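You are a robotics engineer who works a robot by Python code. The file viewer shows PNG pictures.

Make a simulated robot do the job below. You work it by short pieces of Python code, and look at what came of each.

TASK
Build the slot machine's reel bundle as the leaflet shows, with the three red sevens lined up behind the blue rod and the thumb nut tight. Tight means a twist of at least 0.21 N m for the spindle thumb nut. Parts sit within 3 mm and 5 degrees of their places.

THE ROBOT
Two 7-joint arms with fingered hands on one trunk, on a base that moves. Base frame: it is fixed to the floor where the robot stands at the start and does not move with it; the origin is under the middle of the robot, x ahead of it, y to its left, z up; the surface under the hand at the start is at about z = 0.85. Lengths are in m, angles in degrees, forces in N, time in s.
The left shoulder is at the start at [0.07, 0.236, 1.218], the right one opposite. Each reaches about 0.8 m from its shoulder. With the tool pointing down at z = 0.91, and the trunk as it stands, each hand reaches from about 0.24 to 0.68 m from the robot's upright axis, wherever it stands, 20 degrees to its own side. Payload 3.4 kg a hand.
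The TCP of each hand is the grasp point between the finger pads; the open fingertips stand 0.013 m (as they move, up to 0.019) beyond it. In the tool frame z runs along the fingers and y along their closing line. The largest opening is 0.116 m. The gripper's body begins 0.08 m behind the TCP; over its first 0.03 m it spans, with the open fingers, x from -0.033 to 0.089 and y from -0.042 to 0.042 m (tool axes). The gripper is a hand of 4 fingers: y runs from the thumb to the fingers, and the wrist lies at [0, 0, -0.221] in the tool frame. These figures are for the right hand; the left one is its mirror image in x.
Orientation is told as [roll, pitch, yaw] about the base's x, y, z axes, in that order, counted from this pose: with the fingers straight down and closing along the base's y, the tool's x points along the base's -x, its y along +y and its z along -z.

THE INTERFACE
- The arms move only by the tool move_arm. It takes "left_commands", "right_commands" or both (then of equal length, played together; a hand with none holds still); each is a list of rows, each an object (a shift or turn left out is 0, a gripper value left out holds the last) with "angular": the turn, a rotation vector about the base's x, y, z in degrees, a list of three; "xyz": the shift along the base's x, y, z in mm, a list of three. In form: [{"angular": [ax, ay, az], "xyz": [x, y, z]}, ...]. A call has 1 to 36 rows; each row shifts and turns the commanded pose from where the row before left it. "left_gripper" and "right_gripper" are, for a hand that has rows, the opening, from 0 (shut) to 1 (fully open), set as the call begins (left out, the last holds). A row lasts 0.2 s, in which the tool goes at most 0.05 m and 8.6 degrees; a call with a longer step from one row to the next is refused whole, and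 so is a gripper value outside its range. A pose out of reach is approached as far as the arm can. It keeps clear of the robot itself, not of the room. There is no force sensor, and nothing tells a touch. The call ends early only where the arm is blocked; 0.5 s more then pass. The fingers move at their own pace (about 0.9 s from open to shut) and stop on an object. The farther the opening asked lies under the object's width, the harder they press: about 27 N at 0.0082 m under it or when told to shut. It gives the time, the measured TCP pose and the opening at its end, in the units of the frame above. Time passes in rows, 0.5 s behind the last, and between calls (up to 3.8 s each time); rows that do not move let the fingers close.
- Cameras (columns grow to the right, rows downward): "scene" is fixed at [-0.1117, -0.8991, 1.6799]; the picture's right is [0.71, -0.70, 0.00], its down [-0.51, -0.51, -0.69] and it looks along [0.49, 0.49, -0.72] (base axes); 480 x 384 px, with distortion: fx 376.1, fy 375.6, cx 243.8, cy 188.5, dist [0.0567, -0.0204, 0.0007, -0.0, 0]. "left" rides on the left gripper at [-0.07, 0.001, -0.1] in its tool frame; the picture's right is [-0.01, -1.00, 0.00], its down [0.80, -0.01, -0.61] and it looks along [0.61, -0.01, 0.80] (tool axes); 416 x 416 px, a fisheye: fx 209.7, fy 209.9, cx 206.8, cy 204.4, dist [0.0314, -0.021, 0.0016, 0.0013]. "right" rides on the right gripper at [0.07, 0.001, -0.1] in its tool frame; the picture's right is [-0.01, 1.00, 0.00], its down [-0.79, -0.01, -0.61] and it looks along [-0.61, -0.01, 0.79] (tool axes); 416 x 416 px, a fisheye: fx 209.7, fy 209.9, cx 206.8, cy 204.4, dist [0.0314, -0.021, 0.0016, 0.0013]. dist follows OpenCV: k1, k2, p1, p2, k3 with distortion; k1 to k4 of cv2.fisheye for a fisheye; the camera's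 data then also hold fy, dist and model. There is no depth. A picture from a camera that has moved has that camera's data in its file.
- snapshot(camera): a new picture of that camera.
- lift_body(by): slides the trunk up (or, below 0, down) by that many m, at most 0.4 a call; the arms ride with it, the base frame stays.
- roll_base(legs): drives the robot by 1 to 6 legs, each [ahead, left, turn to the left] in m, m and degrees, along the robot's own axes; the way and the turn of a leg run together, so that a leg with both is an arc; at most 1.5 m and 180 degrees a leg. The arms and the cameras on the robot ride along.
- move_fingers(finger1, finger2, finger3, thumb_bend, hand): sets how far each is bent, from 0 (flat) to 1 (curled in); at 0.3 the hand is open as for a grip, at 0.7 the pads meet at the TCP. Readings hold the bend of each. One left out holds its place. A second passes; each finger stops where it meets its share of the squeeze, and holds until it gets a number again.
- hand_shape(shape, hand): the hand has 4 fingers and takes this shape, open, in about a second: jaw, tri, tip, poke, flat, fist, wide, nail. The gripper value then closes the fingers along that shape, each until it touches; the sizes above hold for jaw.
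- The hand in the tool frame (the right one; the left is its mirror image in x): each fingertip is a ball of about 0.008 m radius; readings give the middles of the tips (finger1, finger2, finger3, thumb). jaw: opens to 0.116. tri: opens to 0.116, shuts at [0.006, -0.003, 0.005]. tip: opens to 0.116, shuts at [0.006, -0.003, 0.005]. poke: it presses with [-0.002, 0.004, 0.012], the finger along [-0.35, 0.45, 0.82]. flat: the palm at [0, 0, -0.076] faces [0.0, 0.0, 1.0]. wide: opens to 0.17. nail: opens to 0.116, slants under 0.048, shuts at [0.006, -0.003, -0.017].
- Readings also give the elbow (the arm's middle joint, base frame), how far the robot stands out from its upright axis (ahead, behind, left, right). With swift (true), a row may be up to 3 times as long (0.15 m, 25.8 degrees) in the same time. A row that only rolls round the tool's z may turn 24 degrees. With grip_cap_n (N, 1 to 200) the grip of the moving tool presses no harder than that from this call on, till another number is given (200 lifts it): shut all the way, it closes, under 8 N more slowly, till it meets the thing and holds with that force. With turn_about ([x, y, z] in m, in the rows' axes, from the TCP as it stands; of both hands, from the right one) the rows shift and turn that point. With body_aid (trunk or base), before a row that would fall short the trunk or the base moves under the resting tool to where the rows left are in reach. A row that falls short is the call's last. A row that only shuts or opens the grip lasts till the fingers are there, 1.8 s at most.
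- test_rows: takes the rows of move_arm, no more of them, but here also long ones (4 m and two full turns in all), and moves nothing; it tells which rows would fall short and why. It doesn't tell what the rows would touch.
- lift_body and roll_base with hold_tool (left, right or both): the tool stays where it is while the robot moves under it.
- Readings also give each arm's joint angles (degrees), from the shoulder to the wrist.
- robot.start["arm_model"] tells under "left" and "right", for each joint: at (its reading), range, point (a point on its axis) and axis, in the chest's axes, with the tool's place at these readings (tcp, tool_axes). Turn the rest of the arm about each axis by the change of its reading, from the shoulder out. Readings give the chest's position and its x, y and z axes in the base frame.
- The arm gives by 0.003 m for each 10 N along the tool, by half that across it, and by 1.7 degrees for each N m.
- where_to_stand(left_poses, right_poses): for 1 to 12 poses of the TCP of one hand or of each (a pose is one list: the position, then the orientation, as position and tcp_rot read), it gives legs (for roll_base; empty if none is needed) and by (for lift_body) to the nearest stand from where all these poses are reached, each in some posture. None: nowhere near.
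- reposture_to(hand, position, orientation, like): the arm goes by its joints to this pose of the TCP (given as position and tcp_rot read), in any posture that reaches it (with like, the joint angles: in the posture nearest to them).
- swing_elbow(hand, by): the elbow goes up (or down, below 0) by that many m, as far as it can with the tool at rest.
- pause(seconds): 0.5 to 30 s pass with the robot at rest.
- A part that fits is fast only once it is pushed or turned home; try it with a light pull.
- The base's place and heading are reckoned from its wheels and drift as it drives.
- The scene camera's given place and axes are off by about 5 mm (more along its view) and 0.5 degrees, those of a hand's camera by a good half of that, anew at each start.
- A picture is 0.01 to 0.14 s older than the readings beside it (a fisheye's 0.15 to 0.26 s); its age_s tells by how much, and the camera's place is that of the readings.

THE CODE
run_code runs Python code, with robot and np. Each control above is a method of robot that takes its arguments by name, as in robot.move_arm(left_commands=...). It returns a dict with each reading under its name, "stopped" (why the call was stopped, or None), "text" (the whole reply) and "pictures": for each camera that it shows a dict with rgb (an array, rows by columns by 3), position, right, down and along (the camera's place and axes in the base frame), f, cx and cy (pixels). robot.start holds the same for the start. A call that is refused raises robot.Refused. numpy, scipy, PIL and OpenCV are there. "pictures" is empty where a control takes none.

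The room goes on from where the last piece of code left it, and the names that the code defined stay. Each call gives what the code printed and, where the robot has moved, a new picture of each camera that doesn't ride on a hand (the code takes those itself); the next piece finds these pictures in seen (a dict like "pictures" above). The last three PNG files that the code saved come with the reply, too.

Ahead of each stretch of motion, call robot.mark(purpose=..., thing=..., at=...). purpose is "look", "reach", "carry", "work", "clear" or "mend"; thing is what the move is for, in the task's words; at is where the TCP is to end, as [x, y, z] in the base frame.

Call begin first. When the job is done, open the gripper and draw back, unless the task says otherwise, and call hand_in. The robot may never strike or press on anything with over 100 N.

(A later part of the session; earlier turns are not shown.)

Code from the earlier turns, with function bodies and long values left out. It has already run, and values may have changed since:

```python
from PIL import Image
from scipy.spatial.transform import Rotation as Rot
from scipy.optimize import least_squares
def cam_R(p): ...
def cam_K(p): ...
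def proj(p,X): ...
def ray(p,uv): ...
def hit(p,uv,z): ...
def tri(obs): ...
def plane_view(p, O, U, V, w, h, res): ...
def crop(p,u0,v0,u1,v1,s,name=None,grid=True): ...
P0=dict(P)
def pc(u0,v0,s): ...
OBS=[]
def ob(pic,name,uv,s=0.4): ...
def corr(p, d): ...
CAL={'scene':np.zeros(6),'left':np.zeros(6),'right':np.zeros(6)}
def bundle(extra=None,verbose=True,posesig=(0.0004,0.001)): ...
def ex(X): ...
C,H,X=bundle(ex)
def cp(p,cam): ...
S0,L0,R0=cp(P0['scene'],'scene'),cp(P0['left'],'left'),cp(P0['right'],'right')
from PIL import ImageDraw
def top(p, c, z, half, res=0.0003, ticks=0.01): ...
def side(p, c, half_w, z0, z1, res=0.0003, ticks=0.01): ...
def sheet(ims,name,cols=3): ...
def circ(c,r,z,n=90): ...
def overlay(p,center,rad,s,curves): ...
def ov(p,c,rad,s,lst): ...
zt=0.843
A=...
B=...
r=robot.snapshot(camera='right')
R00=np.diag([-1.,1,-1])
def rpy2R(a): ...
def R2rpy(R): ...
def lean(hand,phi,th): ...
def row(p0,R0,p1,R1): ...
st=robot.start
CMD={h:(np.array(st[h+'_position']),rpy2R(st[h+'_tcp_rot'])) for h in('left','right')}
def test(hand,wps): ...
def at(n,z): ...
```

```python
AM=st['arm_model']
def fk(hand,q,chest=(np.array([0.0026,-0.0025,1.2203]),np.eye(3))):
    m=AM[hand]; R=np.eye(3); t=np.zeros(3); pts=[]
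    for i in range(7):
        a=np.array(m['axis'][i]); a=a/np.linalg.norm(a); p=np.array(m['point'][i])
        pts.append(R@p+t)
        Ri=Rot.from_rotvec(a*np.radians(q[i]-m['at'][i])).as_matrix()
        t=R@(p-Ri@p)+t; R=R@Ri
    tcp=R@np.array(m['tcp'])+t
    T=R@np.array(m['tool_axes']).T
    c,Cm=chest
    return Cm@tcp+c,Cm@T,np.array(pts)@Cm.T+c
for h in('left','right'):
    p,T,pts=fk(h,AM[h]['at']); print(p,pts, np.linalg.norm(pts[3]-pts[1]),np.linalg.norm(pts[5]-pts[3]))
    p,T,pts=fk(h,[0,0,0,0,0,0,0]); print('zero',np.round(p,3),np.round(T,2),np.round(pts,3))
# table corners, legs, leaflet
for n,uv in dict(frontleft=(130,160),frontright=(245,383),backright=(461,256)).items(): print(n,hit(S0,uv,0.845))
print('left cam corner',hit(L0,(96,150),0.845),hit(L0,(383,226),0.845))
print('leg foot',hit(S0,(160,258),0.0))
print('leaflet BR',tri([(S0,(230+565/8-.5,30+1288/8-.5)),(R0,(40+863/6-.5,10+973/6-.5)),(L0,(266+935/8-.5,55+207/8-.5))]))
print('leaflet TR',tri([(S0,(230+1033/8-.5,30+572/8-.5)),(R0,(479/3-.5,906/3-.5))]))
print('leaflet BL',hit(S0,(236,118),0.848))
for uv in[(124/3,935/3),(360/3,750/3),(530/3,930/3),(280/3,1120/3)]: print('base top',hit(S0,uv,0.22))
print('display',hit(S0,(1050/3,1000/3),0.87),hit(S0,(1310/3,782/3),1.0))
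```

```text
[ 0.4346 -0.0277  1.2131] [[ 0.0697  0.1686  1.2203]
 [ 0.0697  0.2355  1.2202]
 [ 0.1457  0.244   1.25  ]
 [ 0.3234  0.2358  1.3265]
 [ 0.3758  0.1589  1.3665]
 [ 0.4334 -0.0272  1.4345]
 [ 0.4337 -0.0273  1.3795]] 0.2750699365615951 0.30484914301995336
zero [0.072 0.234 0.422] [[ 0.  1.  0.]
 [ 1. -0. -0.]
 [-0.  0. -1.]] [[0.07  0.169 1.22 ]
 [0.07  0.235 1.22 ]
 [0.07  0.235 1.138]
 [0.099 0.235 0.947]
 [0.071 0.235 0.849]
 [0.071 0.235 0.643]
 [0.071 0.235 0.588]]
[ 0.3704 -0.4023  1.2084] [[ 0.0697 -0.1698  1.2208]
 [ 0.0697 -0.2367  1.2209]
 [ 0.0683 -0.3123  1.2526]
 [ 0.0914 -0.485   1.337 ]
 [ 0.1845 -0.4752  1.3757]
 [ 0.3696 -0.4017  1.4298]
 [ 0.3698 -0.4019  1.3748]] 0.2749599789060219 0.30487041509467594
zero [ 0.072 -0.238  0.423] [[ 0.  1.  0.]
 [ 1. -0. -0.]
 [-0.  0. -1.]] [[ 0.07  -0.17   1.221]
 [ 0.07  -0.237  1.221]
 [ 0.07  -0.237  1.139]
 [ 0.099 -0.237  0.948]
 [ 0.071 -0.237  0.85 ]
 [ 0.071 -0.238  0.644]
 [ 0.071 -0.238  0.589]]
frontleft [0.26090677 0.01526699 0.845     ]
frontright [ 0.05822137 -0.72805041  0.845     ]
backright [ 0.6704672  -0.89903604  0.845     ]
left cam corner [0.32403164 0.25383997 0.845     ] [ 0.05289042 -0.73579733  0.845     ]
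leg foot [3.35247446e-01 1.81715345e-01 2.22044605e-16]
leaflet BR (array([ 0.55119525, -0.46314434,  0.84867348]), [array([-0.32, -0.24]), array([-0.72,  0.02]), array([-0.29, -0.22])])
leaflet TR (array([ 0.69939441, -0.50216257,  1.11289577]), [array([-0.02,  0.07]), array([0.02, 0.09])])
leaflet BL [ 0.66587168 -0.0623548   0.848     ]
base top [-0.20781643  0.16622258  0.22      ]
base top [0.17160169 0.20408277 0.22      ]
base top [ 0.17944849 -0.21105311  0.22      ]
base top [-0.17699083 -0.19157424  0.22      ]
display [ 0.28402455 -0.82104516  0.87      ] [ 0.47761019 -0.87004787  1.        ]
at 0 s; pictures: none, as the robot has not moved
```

```python
def vtest(hand,wps,B):
    bx,by,hd,dz=B; Rz=Rot.from_euler('z',hd,degrees=True).as_matrix()
    return test(hand,[(Rz.T@(np.array(q)-[bx,by,dz]),Rz.T@Q) for q,Q in wps]).split('\n')[0]
def L_(p,f,t): return (np.array(p),lean('left',f,t))
def R_(p,f,t): return (np.array(p),lean('right',f,t))
for B in [(0,-0.26,0,0),(0.02,-0.27,-8,0),(0.05,-0.24,-15,0),(0.03,-0.25,-15,0.05)]:
    print(B)
    pre=[L_([0.5,-0.12,1.12],80,20),L_(at('g2',0.93),165,40)]
    print(' g2',vtest('left',pre+[L_(at('g2',0.855),165,40),L_(at('g2',0.93),165,40),L_([0.45,-0.22,1.14],145,40),L_(at('tip',1.14),135,40),L_(at('tip',0.863),135,40)],B))
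    print(' reelC',vtest('left',pre+[L_(at('reelC',0.95),95,40),L_(at('reelC',0.89),95,40),L_(at('reelC',1.1),120,40),L_(at('tip',1.18),152,40),L_(at('tip',0.92),152,40)],B))
    print(' star3',vtest('left',pre+[L_(at('star3',0.93),165,40),L_(at('star3',0.855),165,40)],B))
    print(' g1',vtest('left',pre+[L_(at('g1',0.95),120,0),L_(at('g1',0.855),120,0),L_(at('tip',1.14),120,0),L_(at('tip',1.08),120,0)],B))
    print(' star1',vtest('right',[R_(at('star1',0.95),180,40),R_(at('star1',0.855),180,40),R_(at('tip',1.14),205,40),R_(at('tip',0.875),205,40)],B))
    print(' reelB',vtest('right',[R_(at('reelB',0.97),195,40),R_(at('reelB',0.89),195,40),R_(at('tip',1.18),185,40),R_(at('tip',0.98),185,40)],B))
    print(' star2',vtest('right',[R_(at('star2',1.0),180,0),R_(at('star2',0.855),180,0),R_(at('star2',1.14),180,0),R_(at('tip',1.14),180,0),R_(at('tip',1.04),180,0)],B))
    print(' reelA',vtest('right',[R_(at('reelA',1.0),110,0),R_(at('reelA',0.89),110,0),R_(at('reelA',1.1),130,0),R_(at('tip',1.18),242,0),R_(at('tip',1.06),242,0)],B))
    print(' nut',vtest('right',[R_(at('nut',1.0),180,0),R_(at('nut',0.855),180,0),R_(at('tip',1.14),180,0)],B))
    print(' link',vtest('right',[R_([0.292,-0.467,1.0],257,0),R_([0.292,-0.467,0.855],257,0),R_([0.395,-0.297,1.14],345,0)],B),vtest('right',[R_([0.292,-0.467,1.0],77,0),R_([0.292,-0.467,0.855],77,0),R_([0.395,-0.297,1.14],165,0)],B))
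```

```text
y 0.2 m; with body_aid the robot looks for a place from which the rows are in reach)
 link right hand would fall short: row 1, 2, 3 (row 1: joint 4 at its end (1 is at the shoulder); short by 0.04 m and 11.0 degrees; the last pose is in reach with the trunk moved by 0.2 m; with body_aid the robot looks for a place from which the rows are in reach) right hand would fall short: row 1, 2, 3 (row 1: joint 4 at its end (1 is at the shoulder); short by 0.04 m and 14.0 degrees; the last pose is in reach with the trunk moved by 0.2 m; with body_aid the robot looks for a place from which the rows are in reach)
(0.02, -0.27, -8, 0)
 g2 every row is in reach
 reelC left hand would fall short: row 6, 7 (row 6: joint 4 at its end (1 is at the shoulder); short by 0.239 m and 33.0 degrees; another posture of the arm reaches the last pose; with body_aid the robot looks for a place from which the rows are in reach)
 star3 every row is in reach
 g1 every row is in reach
 star1 right hand would fall short: row 4 (row 4: joint 1, 2 at its end (1 is at the shoulder); short by 0.255 m and 0.0 degrees; another posture of the arm reaches the last pose; with body_aid the robot looks for a place from which the rows are in reach)
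 reelB right hand would fall short: row 3, 4 (row 3: joint 1, 2 at its end (1 is at the shoulder); short by 0.069 m and 2.0 degrees; another posture of the arm reaches the last pose; with body_aid the robot looks for a place from which the rows are in reach)
 star2 right hand would fall short: row 2, 3, 4, 5 (row 2: joint 1, 2 at its end (1 is at the shoulder); short by 0.067 m and 0.0 degrees; the last pose is in reach with the trunk moved by 0.15 m; with body_aid the robot looks for a place from which the rows are in reach)
 reelA right hand would fall short: row 1, 2, 3, 4, 5 (row 1: joint 4 at its end (1 is at the shoulder); short by 0.017 m and 5.0 degrees; the last pose is in reach with the trunk moved by 0.15 m; with body_aid the robot looks for a place from which the rows are in reach)
 nut right hand would fall short: row 1, 2, 3 (row 1: joint 4 at its end (1 is at the shoulder); short by 0.143 m and 3.0 degrees; no clear posture reaches the last pose from here; it does with the base 0.1 m ahead and 0.0 to the left; it does with the tool turned by [2.0, -15.0, 0.0] degrees about the base axes; with body_aid the robot looks for a place from which the rows are in reach)
 link right hand would fall short: row 3 (row 3: joint 1, 2 at its end (1 is at the shoulder); short by 0.19 m and 48.0 degrees; the last pose is in reach with the trunk moved by 0.2 m; with body_aid the robot looks for a place from which the rows are in reach) right hand would fall short: row 3 (row 3: joint 1, 2 at its end (1 is at the shoulder); short by 0.19 m and 48.0 degrees; the last pose is in reach with the trunk moved by 0.15 m; with body_aid the robot looks for a place from which the rows are in reach)
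(0.05, -0.24, -15, 0)
 g2 left hand would fall short: row 5, 6, 7 (row 5: joint 4 at its end (1 is at the shoulder); short by 0.251 m and 14.0 degrees; another posture of the arm reaches the last pose; with body_aid the robot looks for a place from which the rows are in reach)
 reelC left hand would fall short: row 5, 6, 7 (row 5: joint 4 at its end (1 is at the shoulder); short by 0.15 m and 18.0 degrees; another posture of the arm reaches the last pose; with body_aid the robot looks for a place from which the rows are in reach)
 star3 left hand would fall short: row 3 (row 3: joint 4 at its end (1 is at the shoulder); short by 0.038 m and 0.0 degrees; another posture of the arm reaches the last pose; with body_aid the robot looks for a place from which the rows are in reach)
 g1 every row is in reach
 star1 right hand would fall short: row 4 (row 4: joint 1, 2 at its end (1 is at the shoulder); short by 0.254 m and 0.0 degrees; another posture of the arm reaches the last pose; with body_aid the robot looks for a place from which the rows are in reach)
 reelB right hand would fall short: row 2, 3, 4 (row 2: joint 1, 2 at its end (1 is at the shoulder); short by 0.014 m and 0.0 degrees; another posture of the arm reaches the last pose; with body_aid the robot looks for a place from which the rows are in reach)
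 star2 right hand would fall short: row 2, 3, 4, 5 (row 2: joint 1, 2 at its end (1 is at the shoulder); short by 0.117 m and 0.0 degrees; the last pose is in reach with the trunk moved by 0.1 m; with body_aid the robot looks for a place from which the rows are in reach)
 reelA right hand would fall short: row 4, 5 (row 4: joint 2 at its end (1 is at the shoulder); short by 0.109 m and 30.0 degrees; the last pose is in reach with the trunk moved by 0.15 m; with body_aid the robot looks for a place from which the rows are in reach)
 nut right hand would fall short: row 1, 2, 3 (row 1: joint 4 at its end (1 is at the shoulder); short by 0.159 m and 6.0 degrees; the last pose is in reach with the trunk moved by 0.2 m; with body_aid the robot looks for a place from which the rows are in reach)
 link right hand would fall short: row 3 (row 3: joint 1, 2 at its end (1 is at the shoulder); short by 0.2 m and 51.0 degrees; another posture of the arm reaches the last pose; with body_aid the robot looks for a place from which the rows are in reach) right hand would fall short: row 3 (row 3: joint 1, 2 at its end (1 is at the shoulder); short by 0.201 m and 51.0 degrees; another posture of the arm reaches the last pose; with body_aid the robot looks for a place from which the rows are in reach)
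(0.03, -0.25, -15, 0.05)
 g2 left hand would fall short: row 5, 6, 7 (row 5: joint 4 at its end (1 is at the shoulder); short by 0.18 m and 11.0 degrees; another posture of the arm reaches the last pose; with body_aid the robot looks for a place from which the rows are in reach)
 reelC left hand would fall short: row 5, 6, 7 (row 5: joint 4 at its end (1 is at the shoulder); short by 0.091 m and 11.0 degrees; another posture of the arm reaches the last pose; with body_aid the robot looks for a place from which the rows are in reach)
 star3 every row is in reach
 g1 every row is in reach
 star1 right hand would fall short: row 2, 3, 4 (row 2: joint 1, 2 at its end (1 is at the shoulder); short by 0.041 m and 0.0 degrees; another posture of the arm reaches the last pose; with body_aid the robot looks for a place from which the rows are in reach)
 reelB right hand would fall short: row 1, 2, 3, 4 (row 1: joint 1, 2 at its end (1 is at the shoulder); short by 0.007 m and 1.0 degrees; another posture of the arm reaches the last pose; with body_aid the robot looks for a place from which the rows are in reach)
 star2 right hand would fall short: row 1, 2, 3, 4, 5 (row 1: joint 1, 2 at its end (1 is at the shoulder); short by 0.027 m and 1.0 degrees; the last pose is in reach with the trunk moved by 0.1 m; with body_aid the robot looks for a place from which the rows are in reach)
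 reelA right hand would fall short: row 4, 5 (row 4: the arm would meet the other arm; short by 0.129 m and 36.0 degrees; the last pose is in reach with the trunk moved by 0.1 m; with body_aid the robot looks for a place from which the rows are in reach)
 nut right hand would fall short: row 1, 2, 3 (row 1: joint 4 at its end (1 is at the shoulder); short by 0.165 m and 6.0 degrees; the last pose is in reach with the trunk moved by 0.2 m; with body_aid the robot looks for a place from which the rows are in reach)
 link right hand would fall short: row 2, 3 (row 2: joint 1, 2 at its end (1 is at the shoulder); short by 0.061 m and 0.0 degrees; another posture of the arm reaches the last pose; with body_aid the robot looks for a place from which the rows are in reach) right hand would fall short: row 2, 3 (row 2: joint 1, 2 at its end (1 is at the shoulder); short by 0.061 m and 0.0 degrees; another posture of the arm reaches the last pose; with body_aid the robot looks for a place from which the rows are in reach)
at 0 s; pictures: scene
```

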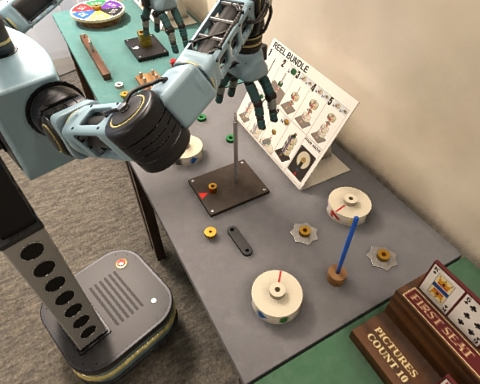

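```python
def rod_(a,t):
    K=np.array([[0,-a[2],a[1]],[a[2],0,-a[0]],[-a[1],a[0],0]]); return np.eye(3)+np.sin(t)*K+(1-np.cos(t))*K@K
MD={}
for h in('left','right'):
    m=AM[h]; A=np.array(m['axis']); A/=np.linalg.norm(A,axis=1)[:,None]
    U,_,Vt=np.linalg.svd(np.array(m['tool_axes']).T)
    MD[h]=dict(A=A,P=np.array(m['point']),at=np.array(m['at']),tcp=np.array(m['tcp']),T=U@Vt,rng=np.array(m['range']))
def fkc(h,q):
    m=MD[h]; R=np.eye(3); t=np.zeros(3); P=np.zeros((7,3)); A=np.zeros((7,3))
    for i in range(7):
        P[i]=R@m['P'][i]+t; A[i]=R@m['A'][i]
        Ri=rod_(m['A'][i],np.radians(q[i]-m['at'][i])); t=R@(m['P'][i]-Ri@m['P'][i])+t; R=R@Ri
    return R@m['tcp']+t,R@m['T'],P,A
def jac(p,P,A): return np.vstack([np.cross(A,p-P).T,A.T*0.3])
def rotlog(R):
    c=np.clip((np.trace(R)-1)/2,-1,1); t=np.arccos(c); v=np.array([R[2,1]-R[1,2],R[0,2]-R[2,0],R[1,0]-R[0,1]])/2
    s=np.linalg.norm(v); return v*(t/s) if s>1e-9 else v
def ik(h,p,R,q0,it=60,clip=True):
    q=np.array(q0,float); rg=MD[h]['rng']
    for k in range(it):
        pp,RR,P,A=fkc(h,q); e=np.concatenate([p-pp,0.3*rotlog(R@RR.T)])
        if np.linalg.norm(e)<2e-4: return q,True
        J=jac(pp,P,A); dq=J.T@np.linalg.solve(J@J.T+1e-4*np.eye(6),e)
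        dq*=min(1,0.4/np.abs(dq).max()); q=q+np.degrees(dq)
        if clip: q=np.clip(q,rg[:,0],rg[:,1])
    return q,False
CH0=np.array([0.0026,-0.0025,1.2203])
def tochest(p,R,B):
    bx,by,hd,dz=B; Rz=Rot.from_euler('z',hd,degrees=True).as_matrix()
    return Rz.T@(np.array(p)-[bx,by,dz])-CH0,Rz.T@R
def fromchest(P,B):
    bx,by,hd,dz=B; Rz=Rot.from_euler('z',hd,degrees=True).as_matrix()
    return (P+CH0)@Rz.T+[bx,by,dz]
def sols(h,p,R,B,n=14,seed=0):
    pc_,Rc=tochest(p,R,B); rg=MD[h]['rng']; rs=np.random.RandomState(seed); out=[]
    for k in range(n):
        q0=np.array([rs.uniform(-30,100),rs.uniform(0,80),rs.uniform(-60,60),rs.uniform(40,120),rs.uniform(-150,150),rs.uniform(-90,90),rs.uniform(-150,150)])
        q,ok=ik(h,pc_,Rc,q0,40)
        if ok: out.append((min((q-rg[:,0]).min(),(rg[:,1]-q).min()),q,fromchest(fkc(h,q)[2][3],B)))
    return sorted(out,key=lambda s:-s[0])
KEY={'left':dict(g2=L_(at('g2',0.855),165,40),spT=L_(at('tip',1.17),140,40),spB=L_(at('tip',0.863),140,40),reelC=L_(at('reelC',0.89),90,40),star3=L_(at('star3',0.855),165,40),g1=L_(at('g1',0.855),120,0),spV=L_(at('tip',1.14),120,0)),
 'right':dict(star1=R_(at('star1',0.855),180,40),spT=R_(at('tip',1.17),195,40),spB=R_(at('tip',0.875),195,40),reelB=R_(at('reelB',0.89),200,40),star2=R_(at('star2',0.855),180,0),reelA=R_(at('reelA',0.89),120,0),spV=R_(at('tip',1.18),252,0),nut=R_(at('nut',0.855),180,0),link=R_([0.292,-0.467,0.855],77,0),linkP=R_([0.395,-0.297,1.14],165,0),rod=R_(at('rodt',1.11),180,0))}
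import time
np.set_printoptions(linewidth=200,suppress=True,precision=4)
for B in [(0.03,-0.25,-10,0.12)]:
    print(B)
    for h in KEY:
        for n,(p,R) in KEY[h].items():
            s=sols(h,p,R,B)
            print(h,n,len(s),*[(int(a),np.round(q).astype(int),np.round(e,2)) for a,q,e in s[:2]])
```

```text
(0.03, -0.25, -10, 0.12)
left g2 8 (52, array([ -5,  53, -25,  92,  30, -29, -64]), array([0.19, 0.17, 1.16])) (52, array([ 22,  66, -65,  92,  14, -22, -26]), array([0.24, 0.2 , 1.22]))
left spT 9 (5, array([  28,   12,  -42,  138,   18, -110,  -62]), array([ 0.29, -0.02,  1.11])) (4, array([  27,   11,  -41,  138,   17, -110,  -64]), array([ 0.28, -0.02,  1.11]))
left spB 6 (40, array([  2,  23, -53, 103,  -4, -50, -59]), array([0.18, 0.05, 1.08])) (40, array([ 23,  32, -76, 103,  -2, -51, -35]), array([0.26, 0.07, 1.11]))
left reelC 8 (39, array([-11,  62, -25, 105, -86,  48,  13]), array([0.18, 0.2 , 1.2 ])) (39, array([ 49,  75, -99, 105, -59,  27,   2]), array([0.25, 0.21, 1.27]))
left star3 10 (35, array([-14,  85, -53, 109, -44, -25,  33]), array([0.19, 0.24, 1.29])) (23, array([ -32,    0,   34,  109,   47,  -52, -139]), array([0.02, 0.01, 1.1 ]))
left g1 9 (38, array([  43,   28,  -62,   66,   52,  -76, -108]), array([0.34, 0.04, 1.17])) (33, array([  36,   23,  -47,   66,   41,  -82, -113]), array([0.32, 0.03, 1.14]))
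left spV 3 (12, array([ 80,  20, -76, 103, -97, 102, 121]), array([ 0.41, -0.01,  1.3 ])) (0, array([  66,   15,  -62,  103,   70, -115,  -62]), array([ 0.4 , -0.03,  1.24]))
right star1 8 (40, array([ 17,  57, -64, 103,   2, -37, -23]), array([ 0.08, -0.72,  1.18])) (40, array([ -1,  49, -40, 103,   7, -38, -43]), array([ 0.04, -0.69,  1.15]))
right spT 8 (4, array([   7,  -18,  -40,  134,  -19, -110,  -89]), array([ 0.13, -0.4 ,  1.09])) (2, array([  17,   -7,  -42,  134,   -6, -113,  -75]), array([ 0.17, -0.46,  1.09]))
right spB 7 (42, array([ 20,  25, -74, 102,  -6, -59, -33]), array([ 0.14, -0.6 ,  1.1 ])) (34, array([ -4,  12, -47, 102, -13, -55, -61]), array([ 0.05, -0.53,  1.07]))
right reelB 8 (50, array([  25,   28,  -25,   66,   54,  -45, -120]), array([ 0.16, -0.63,  1.13])) (40, array([  66,   43, -107,   66,   95,  -13, -102]), array([ 0.22, -0.69,  1.25]))
right star2 0
right reelA 7 (21, array([-25,  82, -21, 122,  55, -58,   2]), array([ 0.02, -0.76,  1.29])) (21, array([-33,  34,  10, 122,  34, -90, -30]), array([-0.07, -0.63,  1.14]))
right spV 5 (9, array([ 84,  13, -73,  98, -94, 106,  91]), array([ 0.32, -0.58,  1.32])) (7, array([  82,   13,  -72,   98,   85, -107,  -89]), array([ 0.32, -0.58,  1.31]))
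right nut 8 (24, array([  3,  35, -59, 119,  20, -90, -37]), array([ 0.06, -0.63,  1.1 ])) (21, array([-28,   2, -26, 119, -10, -94, -76]), array([-0.04, -0.48,  1.09]))
right link 9 (25, array([  34,   51,  -83,  116, -138,   74, -106]), array([ 0.14, -0.71,  1.18])) (21, array([-12,  24, -28, 116,  15, -93,  38]), array([ 0.01, -0.59,  1.09]))
right linkP 1 (0, array([  66,   10,  -65,  106,   71, -115,    2]), array([ 0.3 , -0.56,  1.24]))
right rod 7 (33, array([-33, 113,  19, 106, 105, -71, -77]), array([ 0.1 , -0.75,  1.42])) (31, array([-31, 116,  16, 106, 108, -68, -77]), array([ 0.1 , -0.75,  1.44]))
at 0 s; pictures: none, as the robot has not moved
```

```python
Z={}
for h in('left','right'):
    p,T,P_,A_=fkc(h,np.zeros(7)); Z[h]=(p,T,P_,A_); print(h,p,'\n',P_,'\n',np.round(A_,2),'\n',np.round(T,3))
```

```text
left [ 0.069   0.2368 -0.7986] 
 [[ 0.0671  0.1711  0.    ]
 [ 0.0671  0.238  -0.0001]
 [ 0.0672  0.2379 -0.0822]
 [ 0.0964  0.2377 -0.2736]
 [ 0.068   0.2375 -0.3709]
 [ 0.0685  0.2372 -0.5772]
 [ 0.0686  0.2371 -0.6322]] 
 [[ 0. -1.  0.]
 [ 1.  0.  0.]
 [-0.  0.  1.]
 [-0. -1.  0.]
 [-0.  0.  1.]
 [-0. -1.  0.]
 [-0.  0.  1.]] 
 [[ 0.     1.     0.003]
 [ 1.    -0.    -0.002]
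 [-0.002  0.003 -1.   ]]
right [ 0.0689 -0.2354 -0.7978] 
 [[ 0.0671 -0.1673  0.0005]
 [ 0.0671 -0.2342  0.0006]
 [ 0.0673 -0.2344 -0.0814]
 [ 0.0964 -0.2347 -0.2728]
 [ 0.0679 -0.2348 -0.37  ]
 [ 0.0684 -0.235  -0.5764]
 [ 0.0685 -0.2352 -0.6314]] 
 [[ 0. -1.  0.]
 [-1. -0. -0.]
 [ 0. -0. -1.]
 [-0. -1.  0.]
 [ 0. -0. -1.]
 [-0. -1.  0.]
 [ 0. -0. -1.]] 
 [[ 0.     1.     0.002]
 [ 1.    -0.    -0.002]
 [-0.002  0.002 -1.   ]]
at 0 s; pictures: none, as the robot has not moved
```

```python
T0=np.array([[0,1,0],[1,0,0],[0,0,-1.]]); a_=np.array([0.029,0,-0.2735]); b_=np.array([-0.029,0,-0.3035])
RG=MD['left']['rng']
def Ry(t): c,s=np.cos(t),np.sin(t); return np.array([[c,0,s],[0,1,0],[-s,0,c]])
q4s=np.radians(np.linspace(2,160,400)); ds=np.array([np.linalg.norm(a_+Ry(-t)@b_) for t in q4s]); i0=ds.argmax()
PSI=np.radians(np.arange(-180,180,6.))
def wrap(a): return (a+180)%360-180
def aik(h,p,R,B):
    pc_,Rc=tochest(p,R,B); sg=1 if h=='left' else -1
    S=np.array([0.0671,0.238 if h=='left' else -0.2342,0]); W=pc_-0.221*Rc[:,2]; v=W-S; d=np.linalg.norm(v)
    if d>ds.max() or d<ds[-1]: return None
    q4=np.interp(-d,-ds[i0:],q4s[i0:]); w=a_+Ry(-q4)@b_; w/=np.linalg.norm(w); n=v/d
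    F0=np.stack([w,[0,1,0],np.cross(w,[0,1,0])],1)
    e1=np.cross(n,[0,0,1.]); e1/=np.linalg.norm(e1); e2=np.cross(n,e1)
    y=np.cos(PSI)[:,None]*e1+np.sin(PSI)[:,None]*e2
    F=np.stack([np.tile(n,(len(PSI),1)),y,np.cross(n,y)],2); R3=F@F0.T
    E=fromchest(S+R3@a_,B)
    # R3=Ry(A)Rx(Bb)Rz(Cc)
    Bb=np.arcsin(np.clip(-R3[:,1,2],-1,1)); A=np.arctan2(R3[:,0,2],R3[:,2,2]); Cc=np.arctan2(R3[:,1,0],R3[:,1,1])
    M=np.transpose(R3@Ry(-q4),(0,2,1))@(Rc@T0.T)
    be=np.arccos(np.clip(M[:,2,2],-1,1)); al=np.arctan2(M[:,1,2],M[:,0,2]); ga=np.arctan2(M[:,2,1],-M[:,2,0])
    out=[]
    for s1 in(0,1):
        A1,B1,C1=(A,Bb,Cc) if s1==0 else (A+np.pi,np.pi-Bb,Cc+np.pi)
        for s2 in(0,1):
            a1,b1,g1=(al,be,ga) if s2==0 else (al+np.pi,-be,ga+np.pi)
            out.append(wrap(np.degrees(np.stack([-A1,sg*B1,sg*C1,np.full(len(PSI),q4),sg*a1,-b1,sg*g1],1))))
    Q=np.array(out); mg=np.minimum(Q-RG[:,0],RG[:,1]-Q); mg[:,:,3]=np.minimum(144-Q[:,:,3],(Q[:,:,3]-12)*0.6)
    return Q,mg.min(2),E,fromchest(W,B),fromchest(S,B)
def best(h,p,R,B,br=(0,1,2,3)):
    o=aik(h,p,R,B)
    if o is None: return -99,None,None
    Q,m,E,W,S=o
    # keep the elbow off the chest
    Ec=np.array([tochest(e,np.eye(3),B)[0] for e in E]); okk=(np.abs(Ec[:,1])>0.24)|(Ec[:,0]>0.27)
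    m=np.where(okk[None,:],m,-50); mm=np.full_like(m,-99); mm[list(br)]=m[list(br)]
    i,j=np.unravel_index(mm.argmax(),m.shape); return m[i,j],Q[i,j],E[j]
print(best('right',*CMD['right'],(0,0,0,0)),best('left',*CMD['left'],(0,0,0,0)))
KS={'left':dict(g2=(at('g2',0.855),40,range(100,200,20)),spT=(at('tip',1.15),40,range(100,180,20)),spR=(at('tip',1.175),40,[147]),spB=(at('tip',0.863),40,range(100,180,20)),reelC=(at('reelC',0.89),40,[90]),star3=(at('star3',0.855),40,range(100,200,20)),g1=(at('g1',0.855),0,[120]),spV=(at('tip',1.14),0,[120])),
 'right':dict(star1=(at('star1',0.855),40,[160,180,200]),spR=(at('tip',1.175),40,[170,190,210]),spB=(at('tip',0.875),40,[170,190,210]),reelB=(at('reelB',0.89),40,[180,200]),star2=(at('star2',0.855),0,[180]),reelA=(at('reelA',0.89),0,[120]),spV=(at('tip',1.18),0,[252]),nut=(at('nut',0.855),0,[180]),link=([0.292,-0.467,0.855],0,[77]),linkP=([0.395,-0.297,1.13],0,[165]),rod=(at('rodt',1.11),0,[180]))}
def score(B):
    return {h[0]+n:int(max(best(h,p,lean(h,f,t),B)[0] for f in fs)) for h in KS for n,(p,t,fs) in KS[h].items()}
for B in [(0,0,0,0),(0,0,0,0.1),(0,-0.15,0,0.05),(0,-0.25,0,0.05),(0,-0.25,0,0.15),(-0.05,-0.25,0,0.05),(-0.05,-0.3,0,0.05),(0,-0.3,0,0.05),(-0.03,-0.3,-8,0.05),(0,-0.25,-15,0.05)]:
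    print(B,score(B))
```

```text
(np.float64(20.86223666568634), array([  7.5908, 125.5191,   6.0665, 104.0372, 127.8144, -94.1378, -75.169 ]), array([ 0.077 , -0.4575,  1.3841])) (np.float64(22.39318587959923), array([ 131.5017,    4.8971, -106.3516,   72.947 ,  -47.3764,   92.6068,  -27.1488]), array([0.281 , 0.2311, 1.3963]))
(0, 0, 0, 0) {'lg2': 47, 'lspT': 4, 'lspR': -8, 'lspB': 0, 'lreelC': 43, 'lstar3': 36, 'lg1': -99, 'lspV': -99, 'rstar1': 46, 'rspR': 15, 'rspB': 21, 'rreelB': 20, 'rstar2': -99, 'rreelA': 39, 'rspV': 19, 'rnut': 10, 'rlink': 26, 'rlinkP': 25, 'rrod': -99}
(0, 0, 0, 0.1) {'lg2': 36, 'lspT': 5, 'lspR': -6, 'lspB': -99, 'lreelC': 44, 'lstar3': 47, 'lg1': -99, 'lspV': -99, 'rstar1': 41, 'rspR': 9, 'rspB': 37, 'rreelB': -99, 'rstar2': -99, 'rreelA': 38, 'rspV': 28, 'rnut': 24, 'rlink': 34, 'rlinkP': 22, 'rrod': 10}
(0, -0.15, 0, 0.05) {'lg2': 48, 'lspT': 38, 'lspR': 26, 'lspB': 32, 'lreelC': 39, 'lstar3': 48, 'lg1': 1, 'lspV': 4, 'rstar1': 43, 'rspR': 4, 'rspB': 22, 'rreelB': 39, 'rstar2': -99, 'rreelA': 26, 'rspV': 29, 'rnut': 6, 'rlink': 15, 'rlinkP': 25, 'rrod': 34}
(0, -0.25, 0, 0.05) {'lg2': 48, 'lspT': 32, 'lspR': 22, 'lspB': 48, 'lreelC': 40, 'lstar3': 48, 'lg1': 22, 'lspV': 27, 'rstar1': 30, 'rspR': 17, 'rspB': 31, 'rreelB': 46, 'rstar2': 15, 'rreelA': 10, 'rspV': 32, 'rnut': 9, 'rlink': 13, 'rlinkP': 35, 'rrod': 32}
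(0, -0.25, 0, 0.15) {'lg2': 35, 'lspT': 32, 'lspR': 20, 'lspB': 41, 'lreelC': 43, 'lstar3': 48, 'lg1': -99, 'lspV': 28, 'rstar1': 48, 'rspR': 15, 'rspB': 46, 'rreelB': 34, 'rstar2': -99, 'rreelA': 26, 'rspV': 35, 'rnut': 28, 'rlink': 31, 'rlinkP': 33, 'rrod': 37}
(-0.05, -0.25, 0, 0.05) {'lg2': 40, 'lspT': 45, 'lspR': 32, 'lspB': 46, 'lreelC': 47, 'lstar3': 49, 'lg1': -99, 'lspV': 22, 'rstar1': 39, 'rspR': 26, 'rspB': 35, 'rreelB': 37, 'rstar2': -99, 'rreelA': 18, 'rspV': 30, 'rnut': 17, 'rlink': 22, 'rlinkP': 33, 'rrod': 32}
(-0.05, -0.3, 0, 0.05) {'lg2': 38, 'lspT': 40, 'lspR': 25, 'lspB': 49, 'lreelC': 45, 'lstar3': 45, 'lg1': -99, 'lspV': 31, 'rstar1': 35, 'rspR': 34, 'rspB': 42, 'rreelB': 39, 'rstar2': -99, 'rreelA': 12, 'rspV': 31, 'rnut': 22, 'rlink': 24, 'rlinkP': 35, 'rrod': 32}
(0, -0.3, 0, 0.05) {'lg2': 47, 'lspT': 28, 'lspR': 15, 'lspB': 46, 'lreelC': 44, 'lstar3': 47, 'lg1': 25, 'lspV': 35, 'rstar1': 26, 'rspR': 25, 'rspB': 33, 'rreelB': 48, 'rstar2': 24, 'rreelA': 4, 'rspV': 34, 'rnut': 14, 'rlink': 15, 'rlinkP': 38, 'rrod': 31}
(-0.03, -0.3, -8, 0.05) {'lg2': 47, 'lspT': 26, 'lspR': 13, 'lspB': 45, 'lreelC': 44, 'lstar3': 47, 'lg1': 26, 'lspV': 32, 'rstar1': 37, 'rspR': 30, 'rspB': 43, 'rreelB': 37, 'rstar2': -99, 'rreelA': 14, 'rspV': 23, 'rnut': 25, 'rlink': 27, 'rlinkP': 27, 'rrod': 25}
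(0, -0.25, -15, 0.05) {'lg2': 47, 'lspT': 17, 'lspR': 8, 'lspB': 36, 'lreelC': 29, 'lstar3': 45, 'lg1': 38, 'lspV': 33, 'rstar1': 41, 'rspR': 30, 'rspB': 39, 'rreelB': 35, 'rstar2': -99, 'rreelA': 19, 'rspV': 26, 'rnut': 21, 'rlink': 25, 'rlinkP': 29, 'rrod': 27}
at 0 s; pictures: none, as the robot has not moved
```

```python
def sphere_outline(p,c,r,n=40):
    v=np.array(c)-p['position']; d=np.linalg.norm(v); v/=d
    e1=np.cross(v,[0.3,0.5,0.8]); e1/=np.linalg.norm(e1); e2=np.cross(v,e1); a=np.linspace(0,2*np.pi,n)
    return np.array(c)-v*r*r/d+r*np.sqrt(1-r*r/d/d)*(np.cos(a)[:,None]*e1+np.sin(a)[:,None]*e2)
ims=[]
for h,p in(('left',L0),('right',R0)):
    pos=np.array(st[h+'_position']);R=rpy2R(st[h+'_tcp_rot'])
    raw=P0[h]
    print(h,'cam in tool',R.T@(raw['position']-pos),'\n',cam_R(raw)@R)
    for t in st[h+'_fingertips']:
        c=pos+R@np.array(t); ims.append(overlay(p,c,24,8,[sphere_outline(p,c,0.008)]))
sheet(ims,'a.png',4)
r=robot.pause(seconds=0.5) if False else None
r=robot.snapshot(camera='left'); print({k:v for k,v in r.items() if k!='pictures'}); print({k:v for k,v in r['pictures']['left'].items() if k!='rgb'})
print(np.abs(r['pictures']['left']['rgb'].astype(int)-P0['left']['rgb']).mean())
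```

```text
left cam in tool [-0.0685  0.0009 -0.0994] 
 [[-0.0096 -1.      0.0001]
 [ 0.7947 -0.0076 -0.6069]
 [ 0.6068 -0.0057  0.7948]]
right cam in tool [ 0.0702 -0.0009 -0.0993] 
 [[-0.0097  1.     -0.0002]
 [-0.7939 -0.0078 -0.608 ]
 [-0.608  -0.0057  0.7939]]
{'stopped': None, 'text': 'taken', 'taken': ''}
{'position': array([ 0.5064, -0.0271,  1.3077]), 'right': array([ 0.0096, -1.    , -0.0018]), 'down': array([-0.7947, -0.0087,  0.6069]), 'along': array([-0.6068, -0.0043, -0.7948]), 'f': 209.7, 'cx': 206.8, 'cy': 204.4, 'fy': 209.9, 'dist': array([ 0.0314, -0.021 ,  0.0016,  0.0013]), 'model': 'fisheye', 'age_s': 0.225}
1.2009831114398422
at 0 s; pictures: a.png
```

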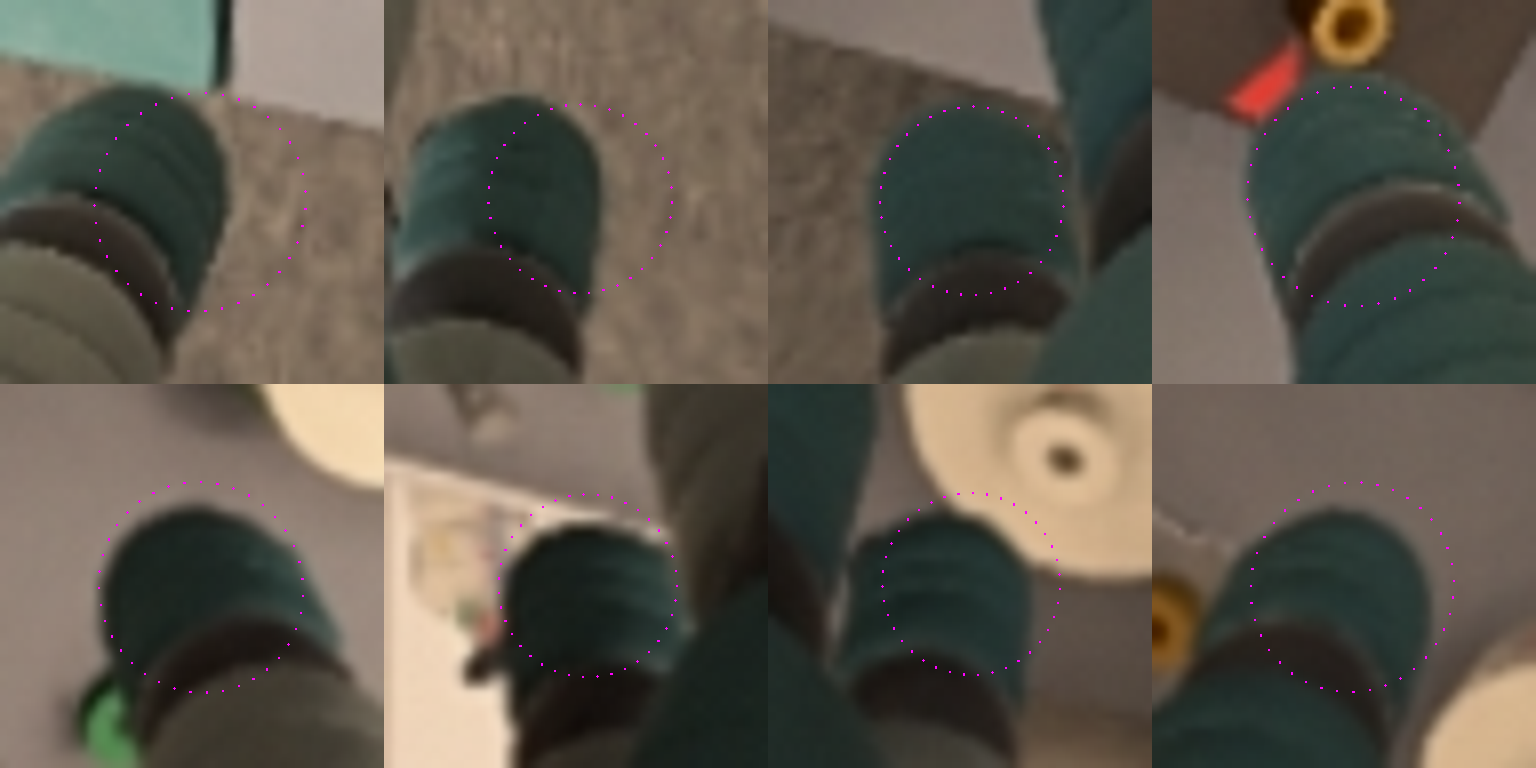

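```python
from scipy.ndimage import map_coordinates, gaussian_filter
def samp(img,uv): return np.stack([map_coordinates(img[...,k].astype(float),[uv[...,1],uv[...,0]],order=3,mode='nearest') for k in range(img.shape[2])],-1)
def tip_edges(p,c,angs,r0=6,r1=20):
    out=[]
    for a in np.radians(angs):
        rr=np.arange(r0,r1,0.1); uv=np.array(c)+rr[:,None]*np.array([np.sin(a),-np.cos(a)])
        s=samp(p['rgb'],uv); f=s[:,0]-0.35*s[:,1]
        g=np.gradient(gaussian_filter(f,4)); out.append(uv[g.argmax()])
    return np.array(out)
TE={}
cen={'left':[(84,164),(99,214),(303,217),(319,163)],'right':[(316,166),(301,216),(111,215),(96,167)]}
ang={'left':[range(-30,100,10),range(-40,90,10),range(-90,40,10),range(-100,30,10)],'right':[range(-100,30,10),range(-90,20,10),range(-20,90,10),range(-30,100,10)]}
ims=[]
for h in cen:
    for k in range(4):
        e=tip_edges(P0[h],cen[h][k],list(ang[h][k]),7,16); TE[h,k]=e
        u0,v0=cen[h][k][0]-24,cen[h][k][1]-24
        im=crop(P0[h],u0,v0,u0+48,v0+48,8,None,False); d=ImageDraw.Draw(im)
        for x,y in (e-[u0,v0]+.5)*8: d.ellipse([x-2,y-2,x+2,y+2],fill=(255,0,255))
        ims.append(im)
sheet(ims,'a.png',4)
```

```text
at 0 s; pictures: a.png
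```

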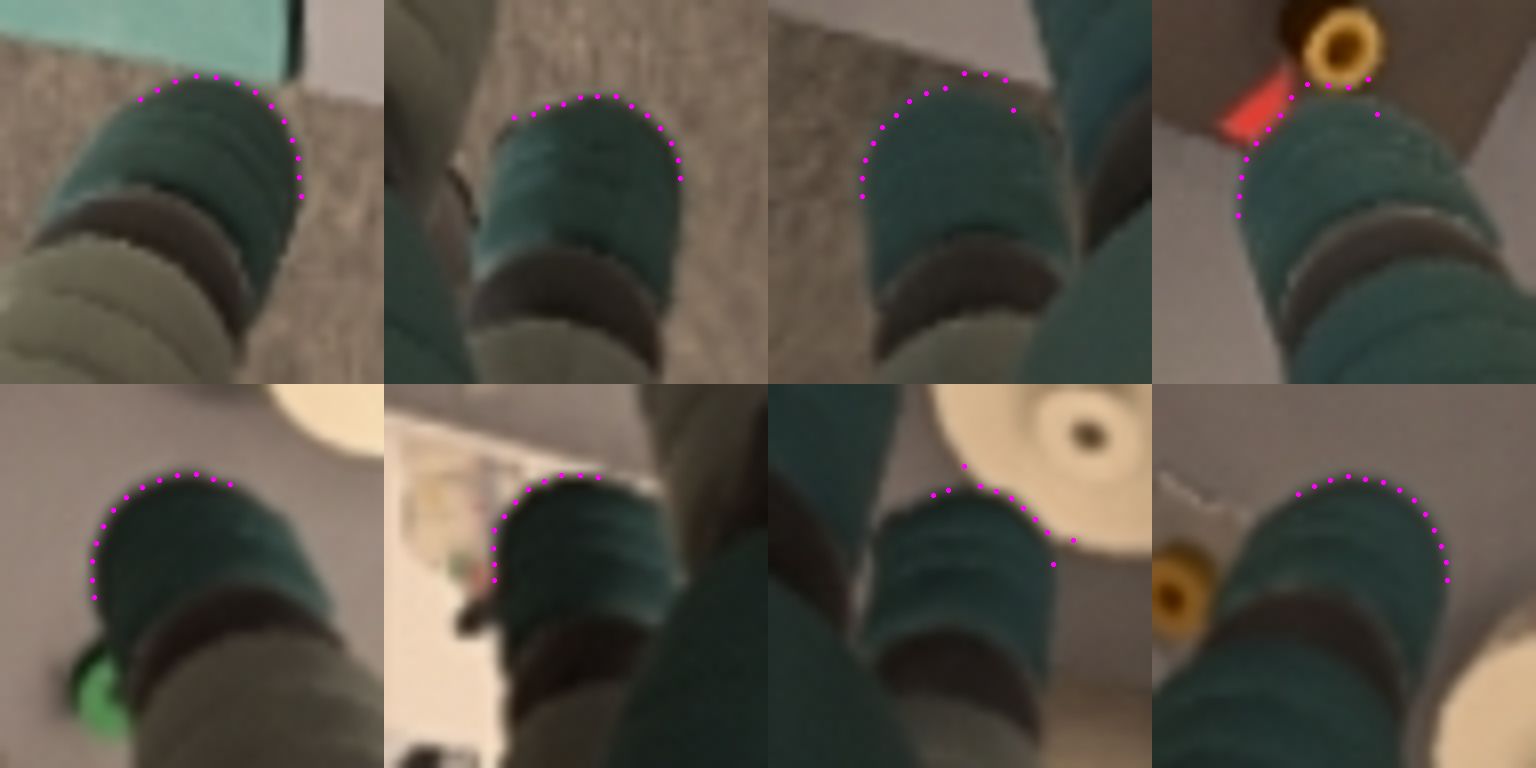

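```python
def orth(M): U,_,Vt=np.linalg.svd(M); return U@Vt
MNT={'right':(np.array([0.07,0.001,-0.1]),orth(np.array([[-0.0097,1,-0.0002],[-0.7943,-0.0077,-0.6075],[-0.6075,-0.0057,0.7943]]))),
     'left':(np.array([-0.07,0.001,-0.1]),orth(np.array([[-0.0097,-1,0.0002],[0.7943,-0.0077,-0.6075],[0.6075,-0.0057,0.7943]])))}
INTR={c:{k:P0[c][k] for k in('f','fy','cx','cy','dist','model')} for c in P0}
def mkcam(c,pos,Rc,rgb=None):
    q=dict(INTR[c]); q['position']=pos; q['right'],q['down'],q['along']=Rc; q['rgb']=rgb; return q
def toolcam(h,d=None,rgb=None):
    d=CAL[h] if d is None else d; t,Rc=MNT[h]
    return mkcam(h,t+Rc.T@d[:3],Rot.from_rotvec(d[3:6]).as_matrix().T@Rc,rgb)
def handcam(h,pos,R,d=None,rgb=None):
    q=toolcam(h,d); return mkcam(h,pos+R@q['position'],cam_R(q)@R.T,rgb)
def pose_from_pic(h,p):
    t,Rc=MNT[h]; R=orth(cam_R(p)).T@Rc; return p['position']-R@t,R
# pictures: name -> dict(cam,rgb,pos,R,epoch)
PIC={}
def addpic(name,c,p,epoch,reading=None):
    if c=='scene': PIC[name]=dict(cam=c,rgb=p['rgb'],epoch=0); return
    pos,R=pose_from_pic(c,p)
    if reading is not None:
        pos=(pos+np.array(reading[c+'_position']))/2
    PIC[name]=dict(cam=c,rgb=p['rgb'],pos=pos,R=R,epoch=epoch)
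addpic('S0','scene',P0['scene'],0); addpic('L0','left',P0['left'],0,st); addpic('R0','right',P0['right'],0,st)
EPOCH=0; DR=np.zeros(3); HP={}
PIV=np.array([0.0,-0.27,0])
def drift(q,dr):
    Rz=rod_([0,0,1],dr[2]); return mkcam('scene',PIV+Rz@(q['position']-PIV)+[dr[0],dr[1],0],cam_R(q)@Rz.T,q['rgb'])|{k:q[k] for k in INTR['scene']}
def getcam(name,C=None,H=None,dr=None):
    C=CAL if C is None else C; H=HP if H is None else H; dr=DR if dr is None else dr
    k=PIC[name]
    if k['cam']=='scene': q=corr(P0['scene'],C['scene']); q['rgb']=k['rgb']
    else:
        e=H.get(name,np.zeros(6)); q=handcam(k['cam'],k['pos']+e[:3],Rot.from_rotvec(e[3:]).as_matrix()@k['R'],C[k['cam']],k['rgb'])
    return drift(q,dr) if k['epoch']<EPOCH else q
TIPS=[]
good={('left',0):slice(2,13),('left',1):slice(3,13),('left',2):slice(0,8),('left',3):slice(0,6),('right',0):slice(0,12),('right',1):slice(0,10),('right',2):[3,4,5,6,7,9],('right',3):slice(2,13)}
for (h,k),s in good.items():
    nom=np.array([[0.019,0.066,0.0048],[-0.019,0.066,0.0048],[-0.019,-0.066,0.0048],[0.019,-0.066,0.0048]])[k]*([-1,1,1] if h=='left' else 1)
    nom[1]=np.sign(nom[1])*0.0657
    q=mkcam(h,np.zeros(3),np.eye(3)); TIPS.append((h,nom,np.array([ray(q,uv) for uv in TE[h,k][s]])))
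def bundle(extra=None,verbose=True,posesig=(0.0006,0.0012),only=None):
    global DR
    cnt={}
    for o in OBS: cnt[o[1]]=cnt.get(o[1],0)+1
    names=sorted(n for n in cnt if cnt[n]>1)
    X0={n:(X[n] if n in X else tri([(getcam(o[0]),o[2]) for o in OBS if o[1]==n])[0]) for n in names}
    cams=['scene','left','right']; grp={k:[o for o in OBS if o[0]==k and o[1] in names] for k in PIC}
    hp=[k for k in PIC if PIC[k]['cam']!='scene' and grp[k]]
    x0=np.concatenate([CAL[c] for c in cams]+[DR,[0.008]]+[HP.get(k,np.zeros(6)) for k in hp]+[X0[n] for n in names])
    sig={'scene':np.array([.004,.004,.007,.007,.007,.007]),'left':np.array([.003,.003,.004,.005,.005,.005]),'right':np.array([.003,.003,.004,.005,.005,.005])}
    ps=np.array([posesig[0]]*3+[posesig[1]]*3)
    def unpack(x):
        C={c:x[6*i:6*i+6] for i,c in enumerate(cams)}
        H={k:x[22+6*i:28+6*i] for i,k in enumerate(hp)}; o=22+6*len(hp)
        return C,H,{n:x[o+3*i:o+3*i+3] for i,n in enumerate(names)},x[18:21],x[21]
    UV={k:np.array([o[2] for o in g]) for k,g in grp.items() if g}; SG={k:np.array([o[3] for o in g])[:,None] for k,g in grp.items() if g}
    def res(x):
        C,H,Xx,dr,rt=unpack(x); r=[]
        for k in UV:
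            r.append(((proj(getcam(k,C,H,dr),np.array([Xx[o[1]] for o in grp[k]]))-UV[k])/SG[k]).ravel())
        for c in cams: r.append(C[c]/sig[c])
        for k in hp: r.append(H[k]/ps)
        r.append(dr/[0.015,0.015,0.03]); r.append([(rt-0.008)/0.0005])
        tc={h:toolcam(h,C[h]) for h in('left','right')}
        for h,c,D in TIPS:
            q=tc[h]; r.append((np.linalg.norm(np.cross(D@cam_R(q),c-q['position']),axis=1)-rt)/0.001)
        if extra: r.append(np.array(extra(Xx)))
        return np.concatenate(r)
    s=least_squares(res,x0,x_scale=0.001,loss='soft_l1',f_scale=2,max_nfev=25)
    C,H,Xx,dr,rt=unpack(s.x); CAL.update(C); HP.update(H); X.update(Xx); DR=dr
    SC,_,SX,_,_=unpack(np.sqrt(np.diag(np.linalg.inv(s.jac.T@s.jac))))
    if verbose:
        for c in cams: print(c,np.round(C[c][:3]*1000,1),np.round(np.degrees(C[c][3:]),2),'sd',np.round(SC[c][:3]*1000,1))
        print('drift',np.round(dr[:2]*1000,1),np.round(np.degrees(dr[2]),2),'rtip',round(rt,4))
        for k in hp[-4:]: print(k,np.round(H[k][:3]*1000,1),np.round(np.degrees(H[k][3:]),2))
        for n in names:
            if only is None or n in only:
                e=[(np.linalg.norm(proj(getcam(o[0]),X[n])[0]-o[2]),o[0]) for o in OBS if o[1]==n]
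                print(n,np.round(X[n],4),np.round(SX[n]*1000,1),len(e),'%.1f %s'%max(e))
bundle(ex)
for h,c,D in TIPS:
    q=toolcam(h); print(h,np.round((np.linalg.norm(np.cross(D@cam_R(q),c-q['position']),axis=1))*1000,1))
```

```text
scene [-1.4  1.8  1.8] [-0.33 -0.25 -0.4 ] sd [2.9 3.  4.4]
left [3.9 0.2 9.4] [-0.04  0.09 -0.06] sd [0.5 0.6 0.8]
right [ 0.2 -0.2 -0.1] [-0.12  0.01 -0.11] sd [0.5 0.6 0.8]
drift [-0. -0.] 0.0 rtip 0.0075
L0 [ 0.1 -0.   0.1] [-0. -0. -0.]
R0 [-0.1  0.  -0. ] [ 0. -0.  0.]
g1 [ 0.5646 -0.1384  0.8566] [1.6 1.1 2.7] 2 0.1 S0
g2 [0.5683 0.024  0.8566] [1.6 1.4 2.7] 3 0.2 S0
link1 [ 0.2825 -0.5059  0.8542] [1.5 1.4 2.3] 3 0.1 L0
link2 [ 0.2997 -0.4293  0.8542] [1.4 1.2 2.3] 3 0.1 S0
nut [ 0.2497 -0.3979  0.8618] [1.5 1.1 2.9] 2 0.0 S0
reelA [ 0.2373 -0.6483  0.8961] [1.6 2.  2.1] 3 0.1 S0
reelB [ 0.5901 -0.6032  0.8961] [2.3 1.9 2.1] 2 0.1 S0
reelC [ 0.4051 -0.0894  0.8961] [1.2 1.  2.1] 2 0.1 R0
rodb [ 0.3844 -0.7126  0.8752] [2.7 2.9 4.2] 2 0.0 S0
rodt [ 0.3852 -0.7124  1.0832] [2.  2.7 2.4] 2 0.2 S0
sFL [ 0.5043 -0.2566  0.8576] [1.4 1.2 2.1] 2 0.0 S0
sFR [ 0.4689 -0.3888  0.8576] [1.4 1.2 2.1] 3 0.1 R0
sNL [ 0.3388 -0.2116  0.8576] [1.3 1.  2.1] 3 0.2 S0
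sNR [ 0.3032 -0.3438  0.8576] [1.4 1.1 2.1] 2 0.1 S0
sbase [ 0.4305 -0.3083  0.8586] [1.1 1.1 3.5] 3 0.7 R0
shoulder [ 0.4304 -0.3082  1.0829] [1.1 1.1 2.1] 2 0.7 L0
sock [ 0.355  -0.2873  0.8798] [1.2 1.  2.1] 3 0.1 L0
star1 [ 0.4358 -0.5719  0.8616] [1.5 1.7 2.3] 3 0.1 L0
star2 [ 0.5211 -0.7586  0.8616] [2.2 2.6 2.3] 2 0.1 R0
star3 [0.4266 0.0835 0.8617] [1.4 1.7 2.3] 2 0.1 R0
tip [ 0.4305 -0.3082  1.1086] [1.1 1.1 1.6] 3 0.7 L0
left [7.2 7.3 7.3 7.2 7.3 7.2 7.4 7.3 7.4 7.3 7.6]
left [7.9 8.1 8.  8.1 7.7 7.7 7.5 7.5 7.3 7.1]
left [7.4 7.4 7.4 7.3 7.4 7.2 7.6 7.7]
left [7.6 7.5 7.4 7.4 7.2 7.2]
right [7.6 7.5 7.5 7.4 7.4 7.4 7.3 7.2 7.2 7.3 7.4 7.3]
right [7.4 7.2 7.4 7.7 7.6 7.5 7.6 7.6 7.7 7.6]
right [8.1 7.9 7.7 7.5 7.5 9.4]
right [7.6 7.6 7.4 7.5 7.3 7.3 7.2 7.1 7.1 7.2 7.2]
at 0 s; pictures: none, as the robot has not moved
```

```python
def brief(r,hs=('left','right')):
    print('stopped',r.get('stopped'),'clock',r.get('clock'))
    for h in hs:
        if h+'_position' in r: print(h,r[h+'_position'],r[h+'_tcp_rot'],'open',r[h+'_opening'],'q',r[h+'_joint angles'],'elbow',r[h+'_elbow'])
    print('chest',r.get('chest position'),'base',r.get('robot x, y, heading'))
robot.mark(purpose='reach',thing='green spacer',at=[0.438,-0.298,1.258])
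r=robot.lift_body(by=0.05); brief(r)
r=robot.roll_base(legs=[[0,-0.27,0]]); brief(r); LAST=r
print(r['text'])
EPOCH=1
def snap(c,name=None,reading=None):
    p=robot.snapshot(camera=c)['pictures'][c]
    if name: addpic(name,c,p,EPOCH,LAST if reading is None else reading)
    return p
pl=snap('left','L1'); pr=snap('right','R1')
for n,p in(('a',pl),('b',pr)): Image.fromarray(p['rgb']).resize((1248,1248),Image.BICUBIC).save(n+'.png')
print(pose_from_pic('left',pl)[0],pose_from_pic('right',pr)[0])
```

```text
stopped None clock 1.2
left [0.4371, -0.0273, 1.2578] [0.1, 0.0, 0.0] open 0.1159 q [111.2, 5.9, -77.9, 73.5, -73.0, 109.0, -17.2] elbow [0.3238, 0.2379, 1.3741]
right [0.374, -0.404, 1.2518] [0.1, 0.1, 0.0] open 0.1158 q [2.2, 112.5, 20.8, 104.1, 118.4, -105.1, -68.4] elbow [0.0901, -0.4874, 1.3853]
chest [0.004, -0.0023, 1.2685] base [-0.0023, 0.0019, -0.3]
stopped None clock 3.8
left [0.4363, -0.3024, 1.2577] [0.1, 0.0, -0.2] open 0.1159 q [111.3, 5.9, -77.8, 73.5, -72.9, 109.0, -17.2] elbow [0.3195, -0.0353, 1.3739]
right [0.3697, -0.6772, 1.2533] [0.2, 0.1, -0.3] open 0.1158 q [2.4, 112.3, 20.7, 104.1, 118.3, -105.2, -68.5] elbow [0.0873, -0.7564, 1.3838]
chest [0.001, -0.275, 1.27] base [0.0006, -0.2702, -0.2]
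clock: 3.8
left_position: [0.4363, -0.3024, 1.2577]
left_tcp_rot: [0.1, 0.0, -0.2]
left_opening: 0.1159
left_shape: jaw
left_bend: [0.3, 0.3, 0.3, 0.3]
left_fingertips: [[-0.0189, 0.0661, 0.0046], [0.0192, 0.066, 0.0043], [0.019, -0.0658, 0.0044], [-0.0189, -0.0652, 0.0041]]
left_joint angles: [111.3, 5.9, -77.8, 73.5, -72.9, 109.0, -17.2]
left_elbow: [0.3195, -0.0353, 1.3739]
right_position: [0.3697, -0.6772, 1.2533]
right_tcp_rot: [0.2, 0.1, -0.3]
right_opening: 0.1158
right_shape: jaw
right_bend: [0.3, 0.3, 0.3, 0.3]
right_fingertips: [[0.019, 0.0655, 0.0047], [-0.0184, 0.0652, 0.0049], [-0.0189, -0.0655, 0.0053], [0.0194, -0.0663, 0.0053]]
right_joint angles: [2.4, 112.3, 20.7, 104.1, 118.3, -105.2, -68.5]
right_elbow: [0.0873, -0.7564, 1.3838]
trunk travel left (down, up): [-0.776, 0.164]
robot x, y, heading: [0.0006, -0.2702, -0.2]
stands out: [0.533, 0.263, 0.3, 0.56]
chest position: [0.001, -0.275, 1.27]
chest axes: [[1.0, -0.0036, -0.0024], [0.0037, 1.0, 0.0029], [0.0024, -0.0029, 1.0]]
[ 0.437  -0.302   1.2574] [ 0.3699 -0.6763  1.2515]
at 4 s; pictures: scene, a.png, b.png
```

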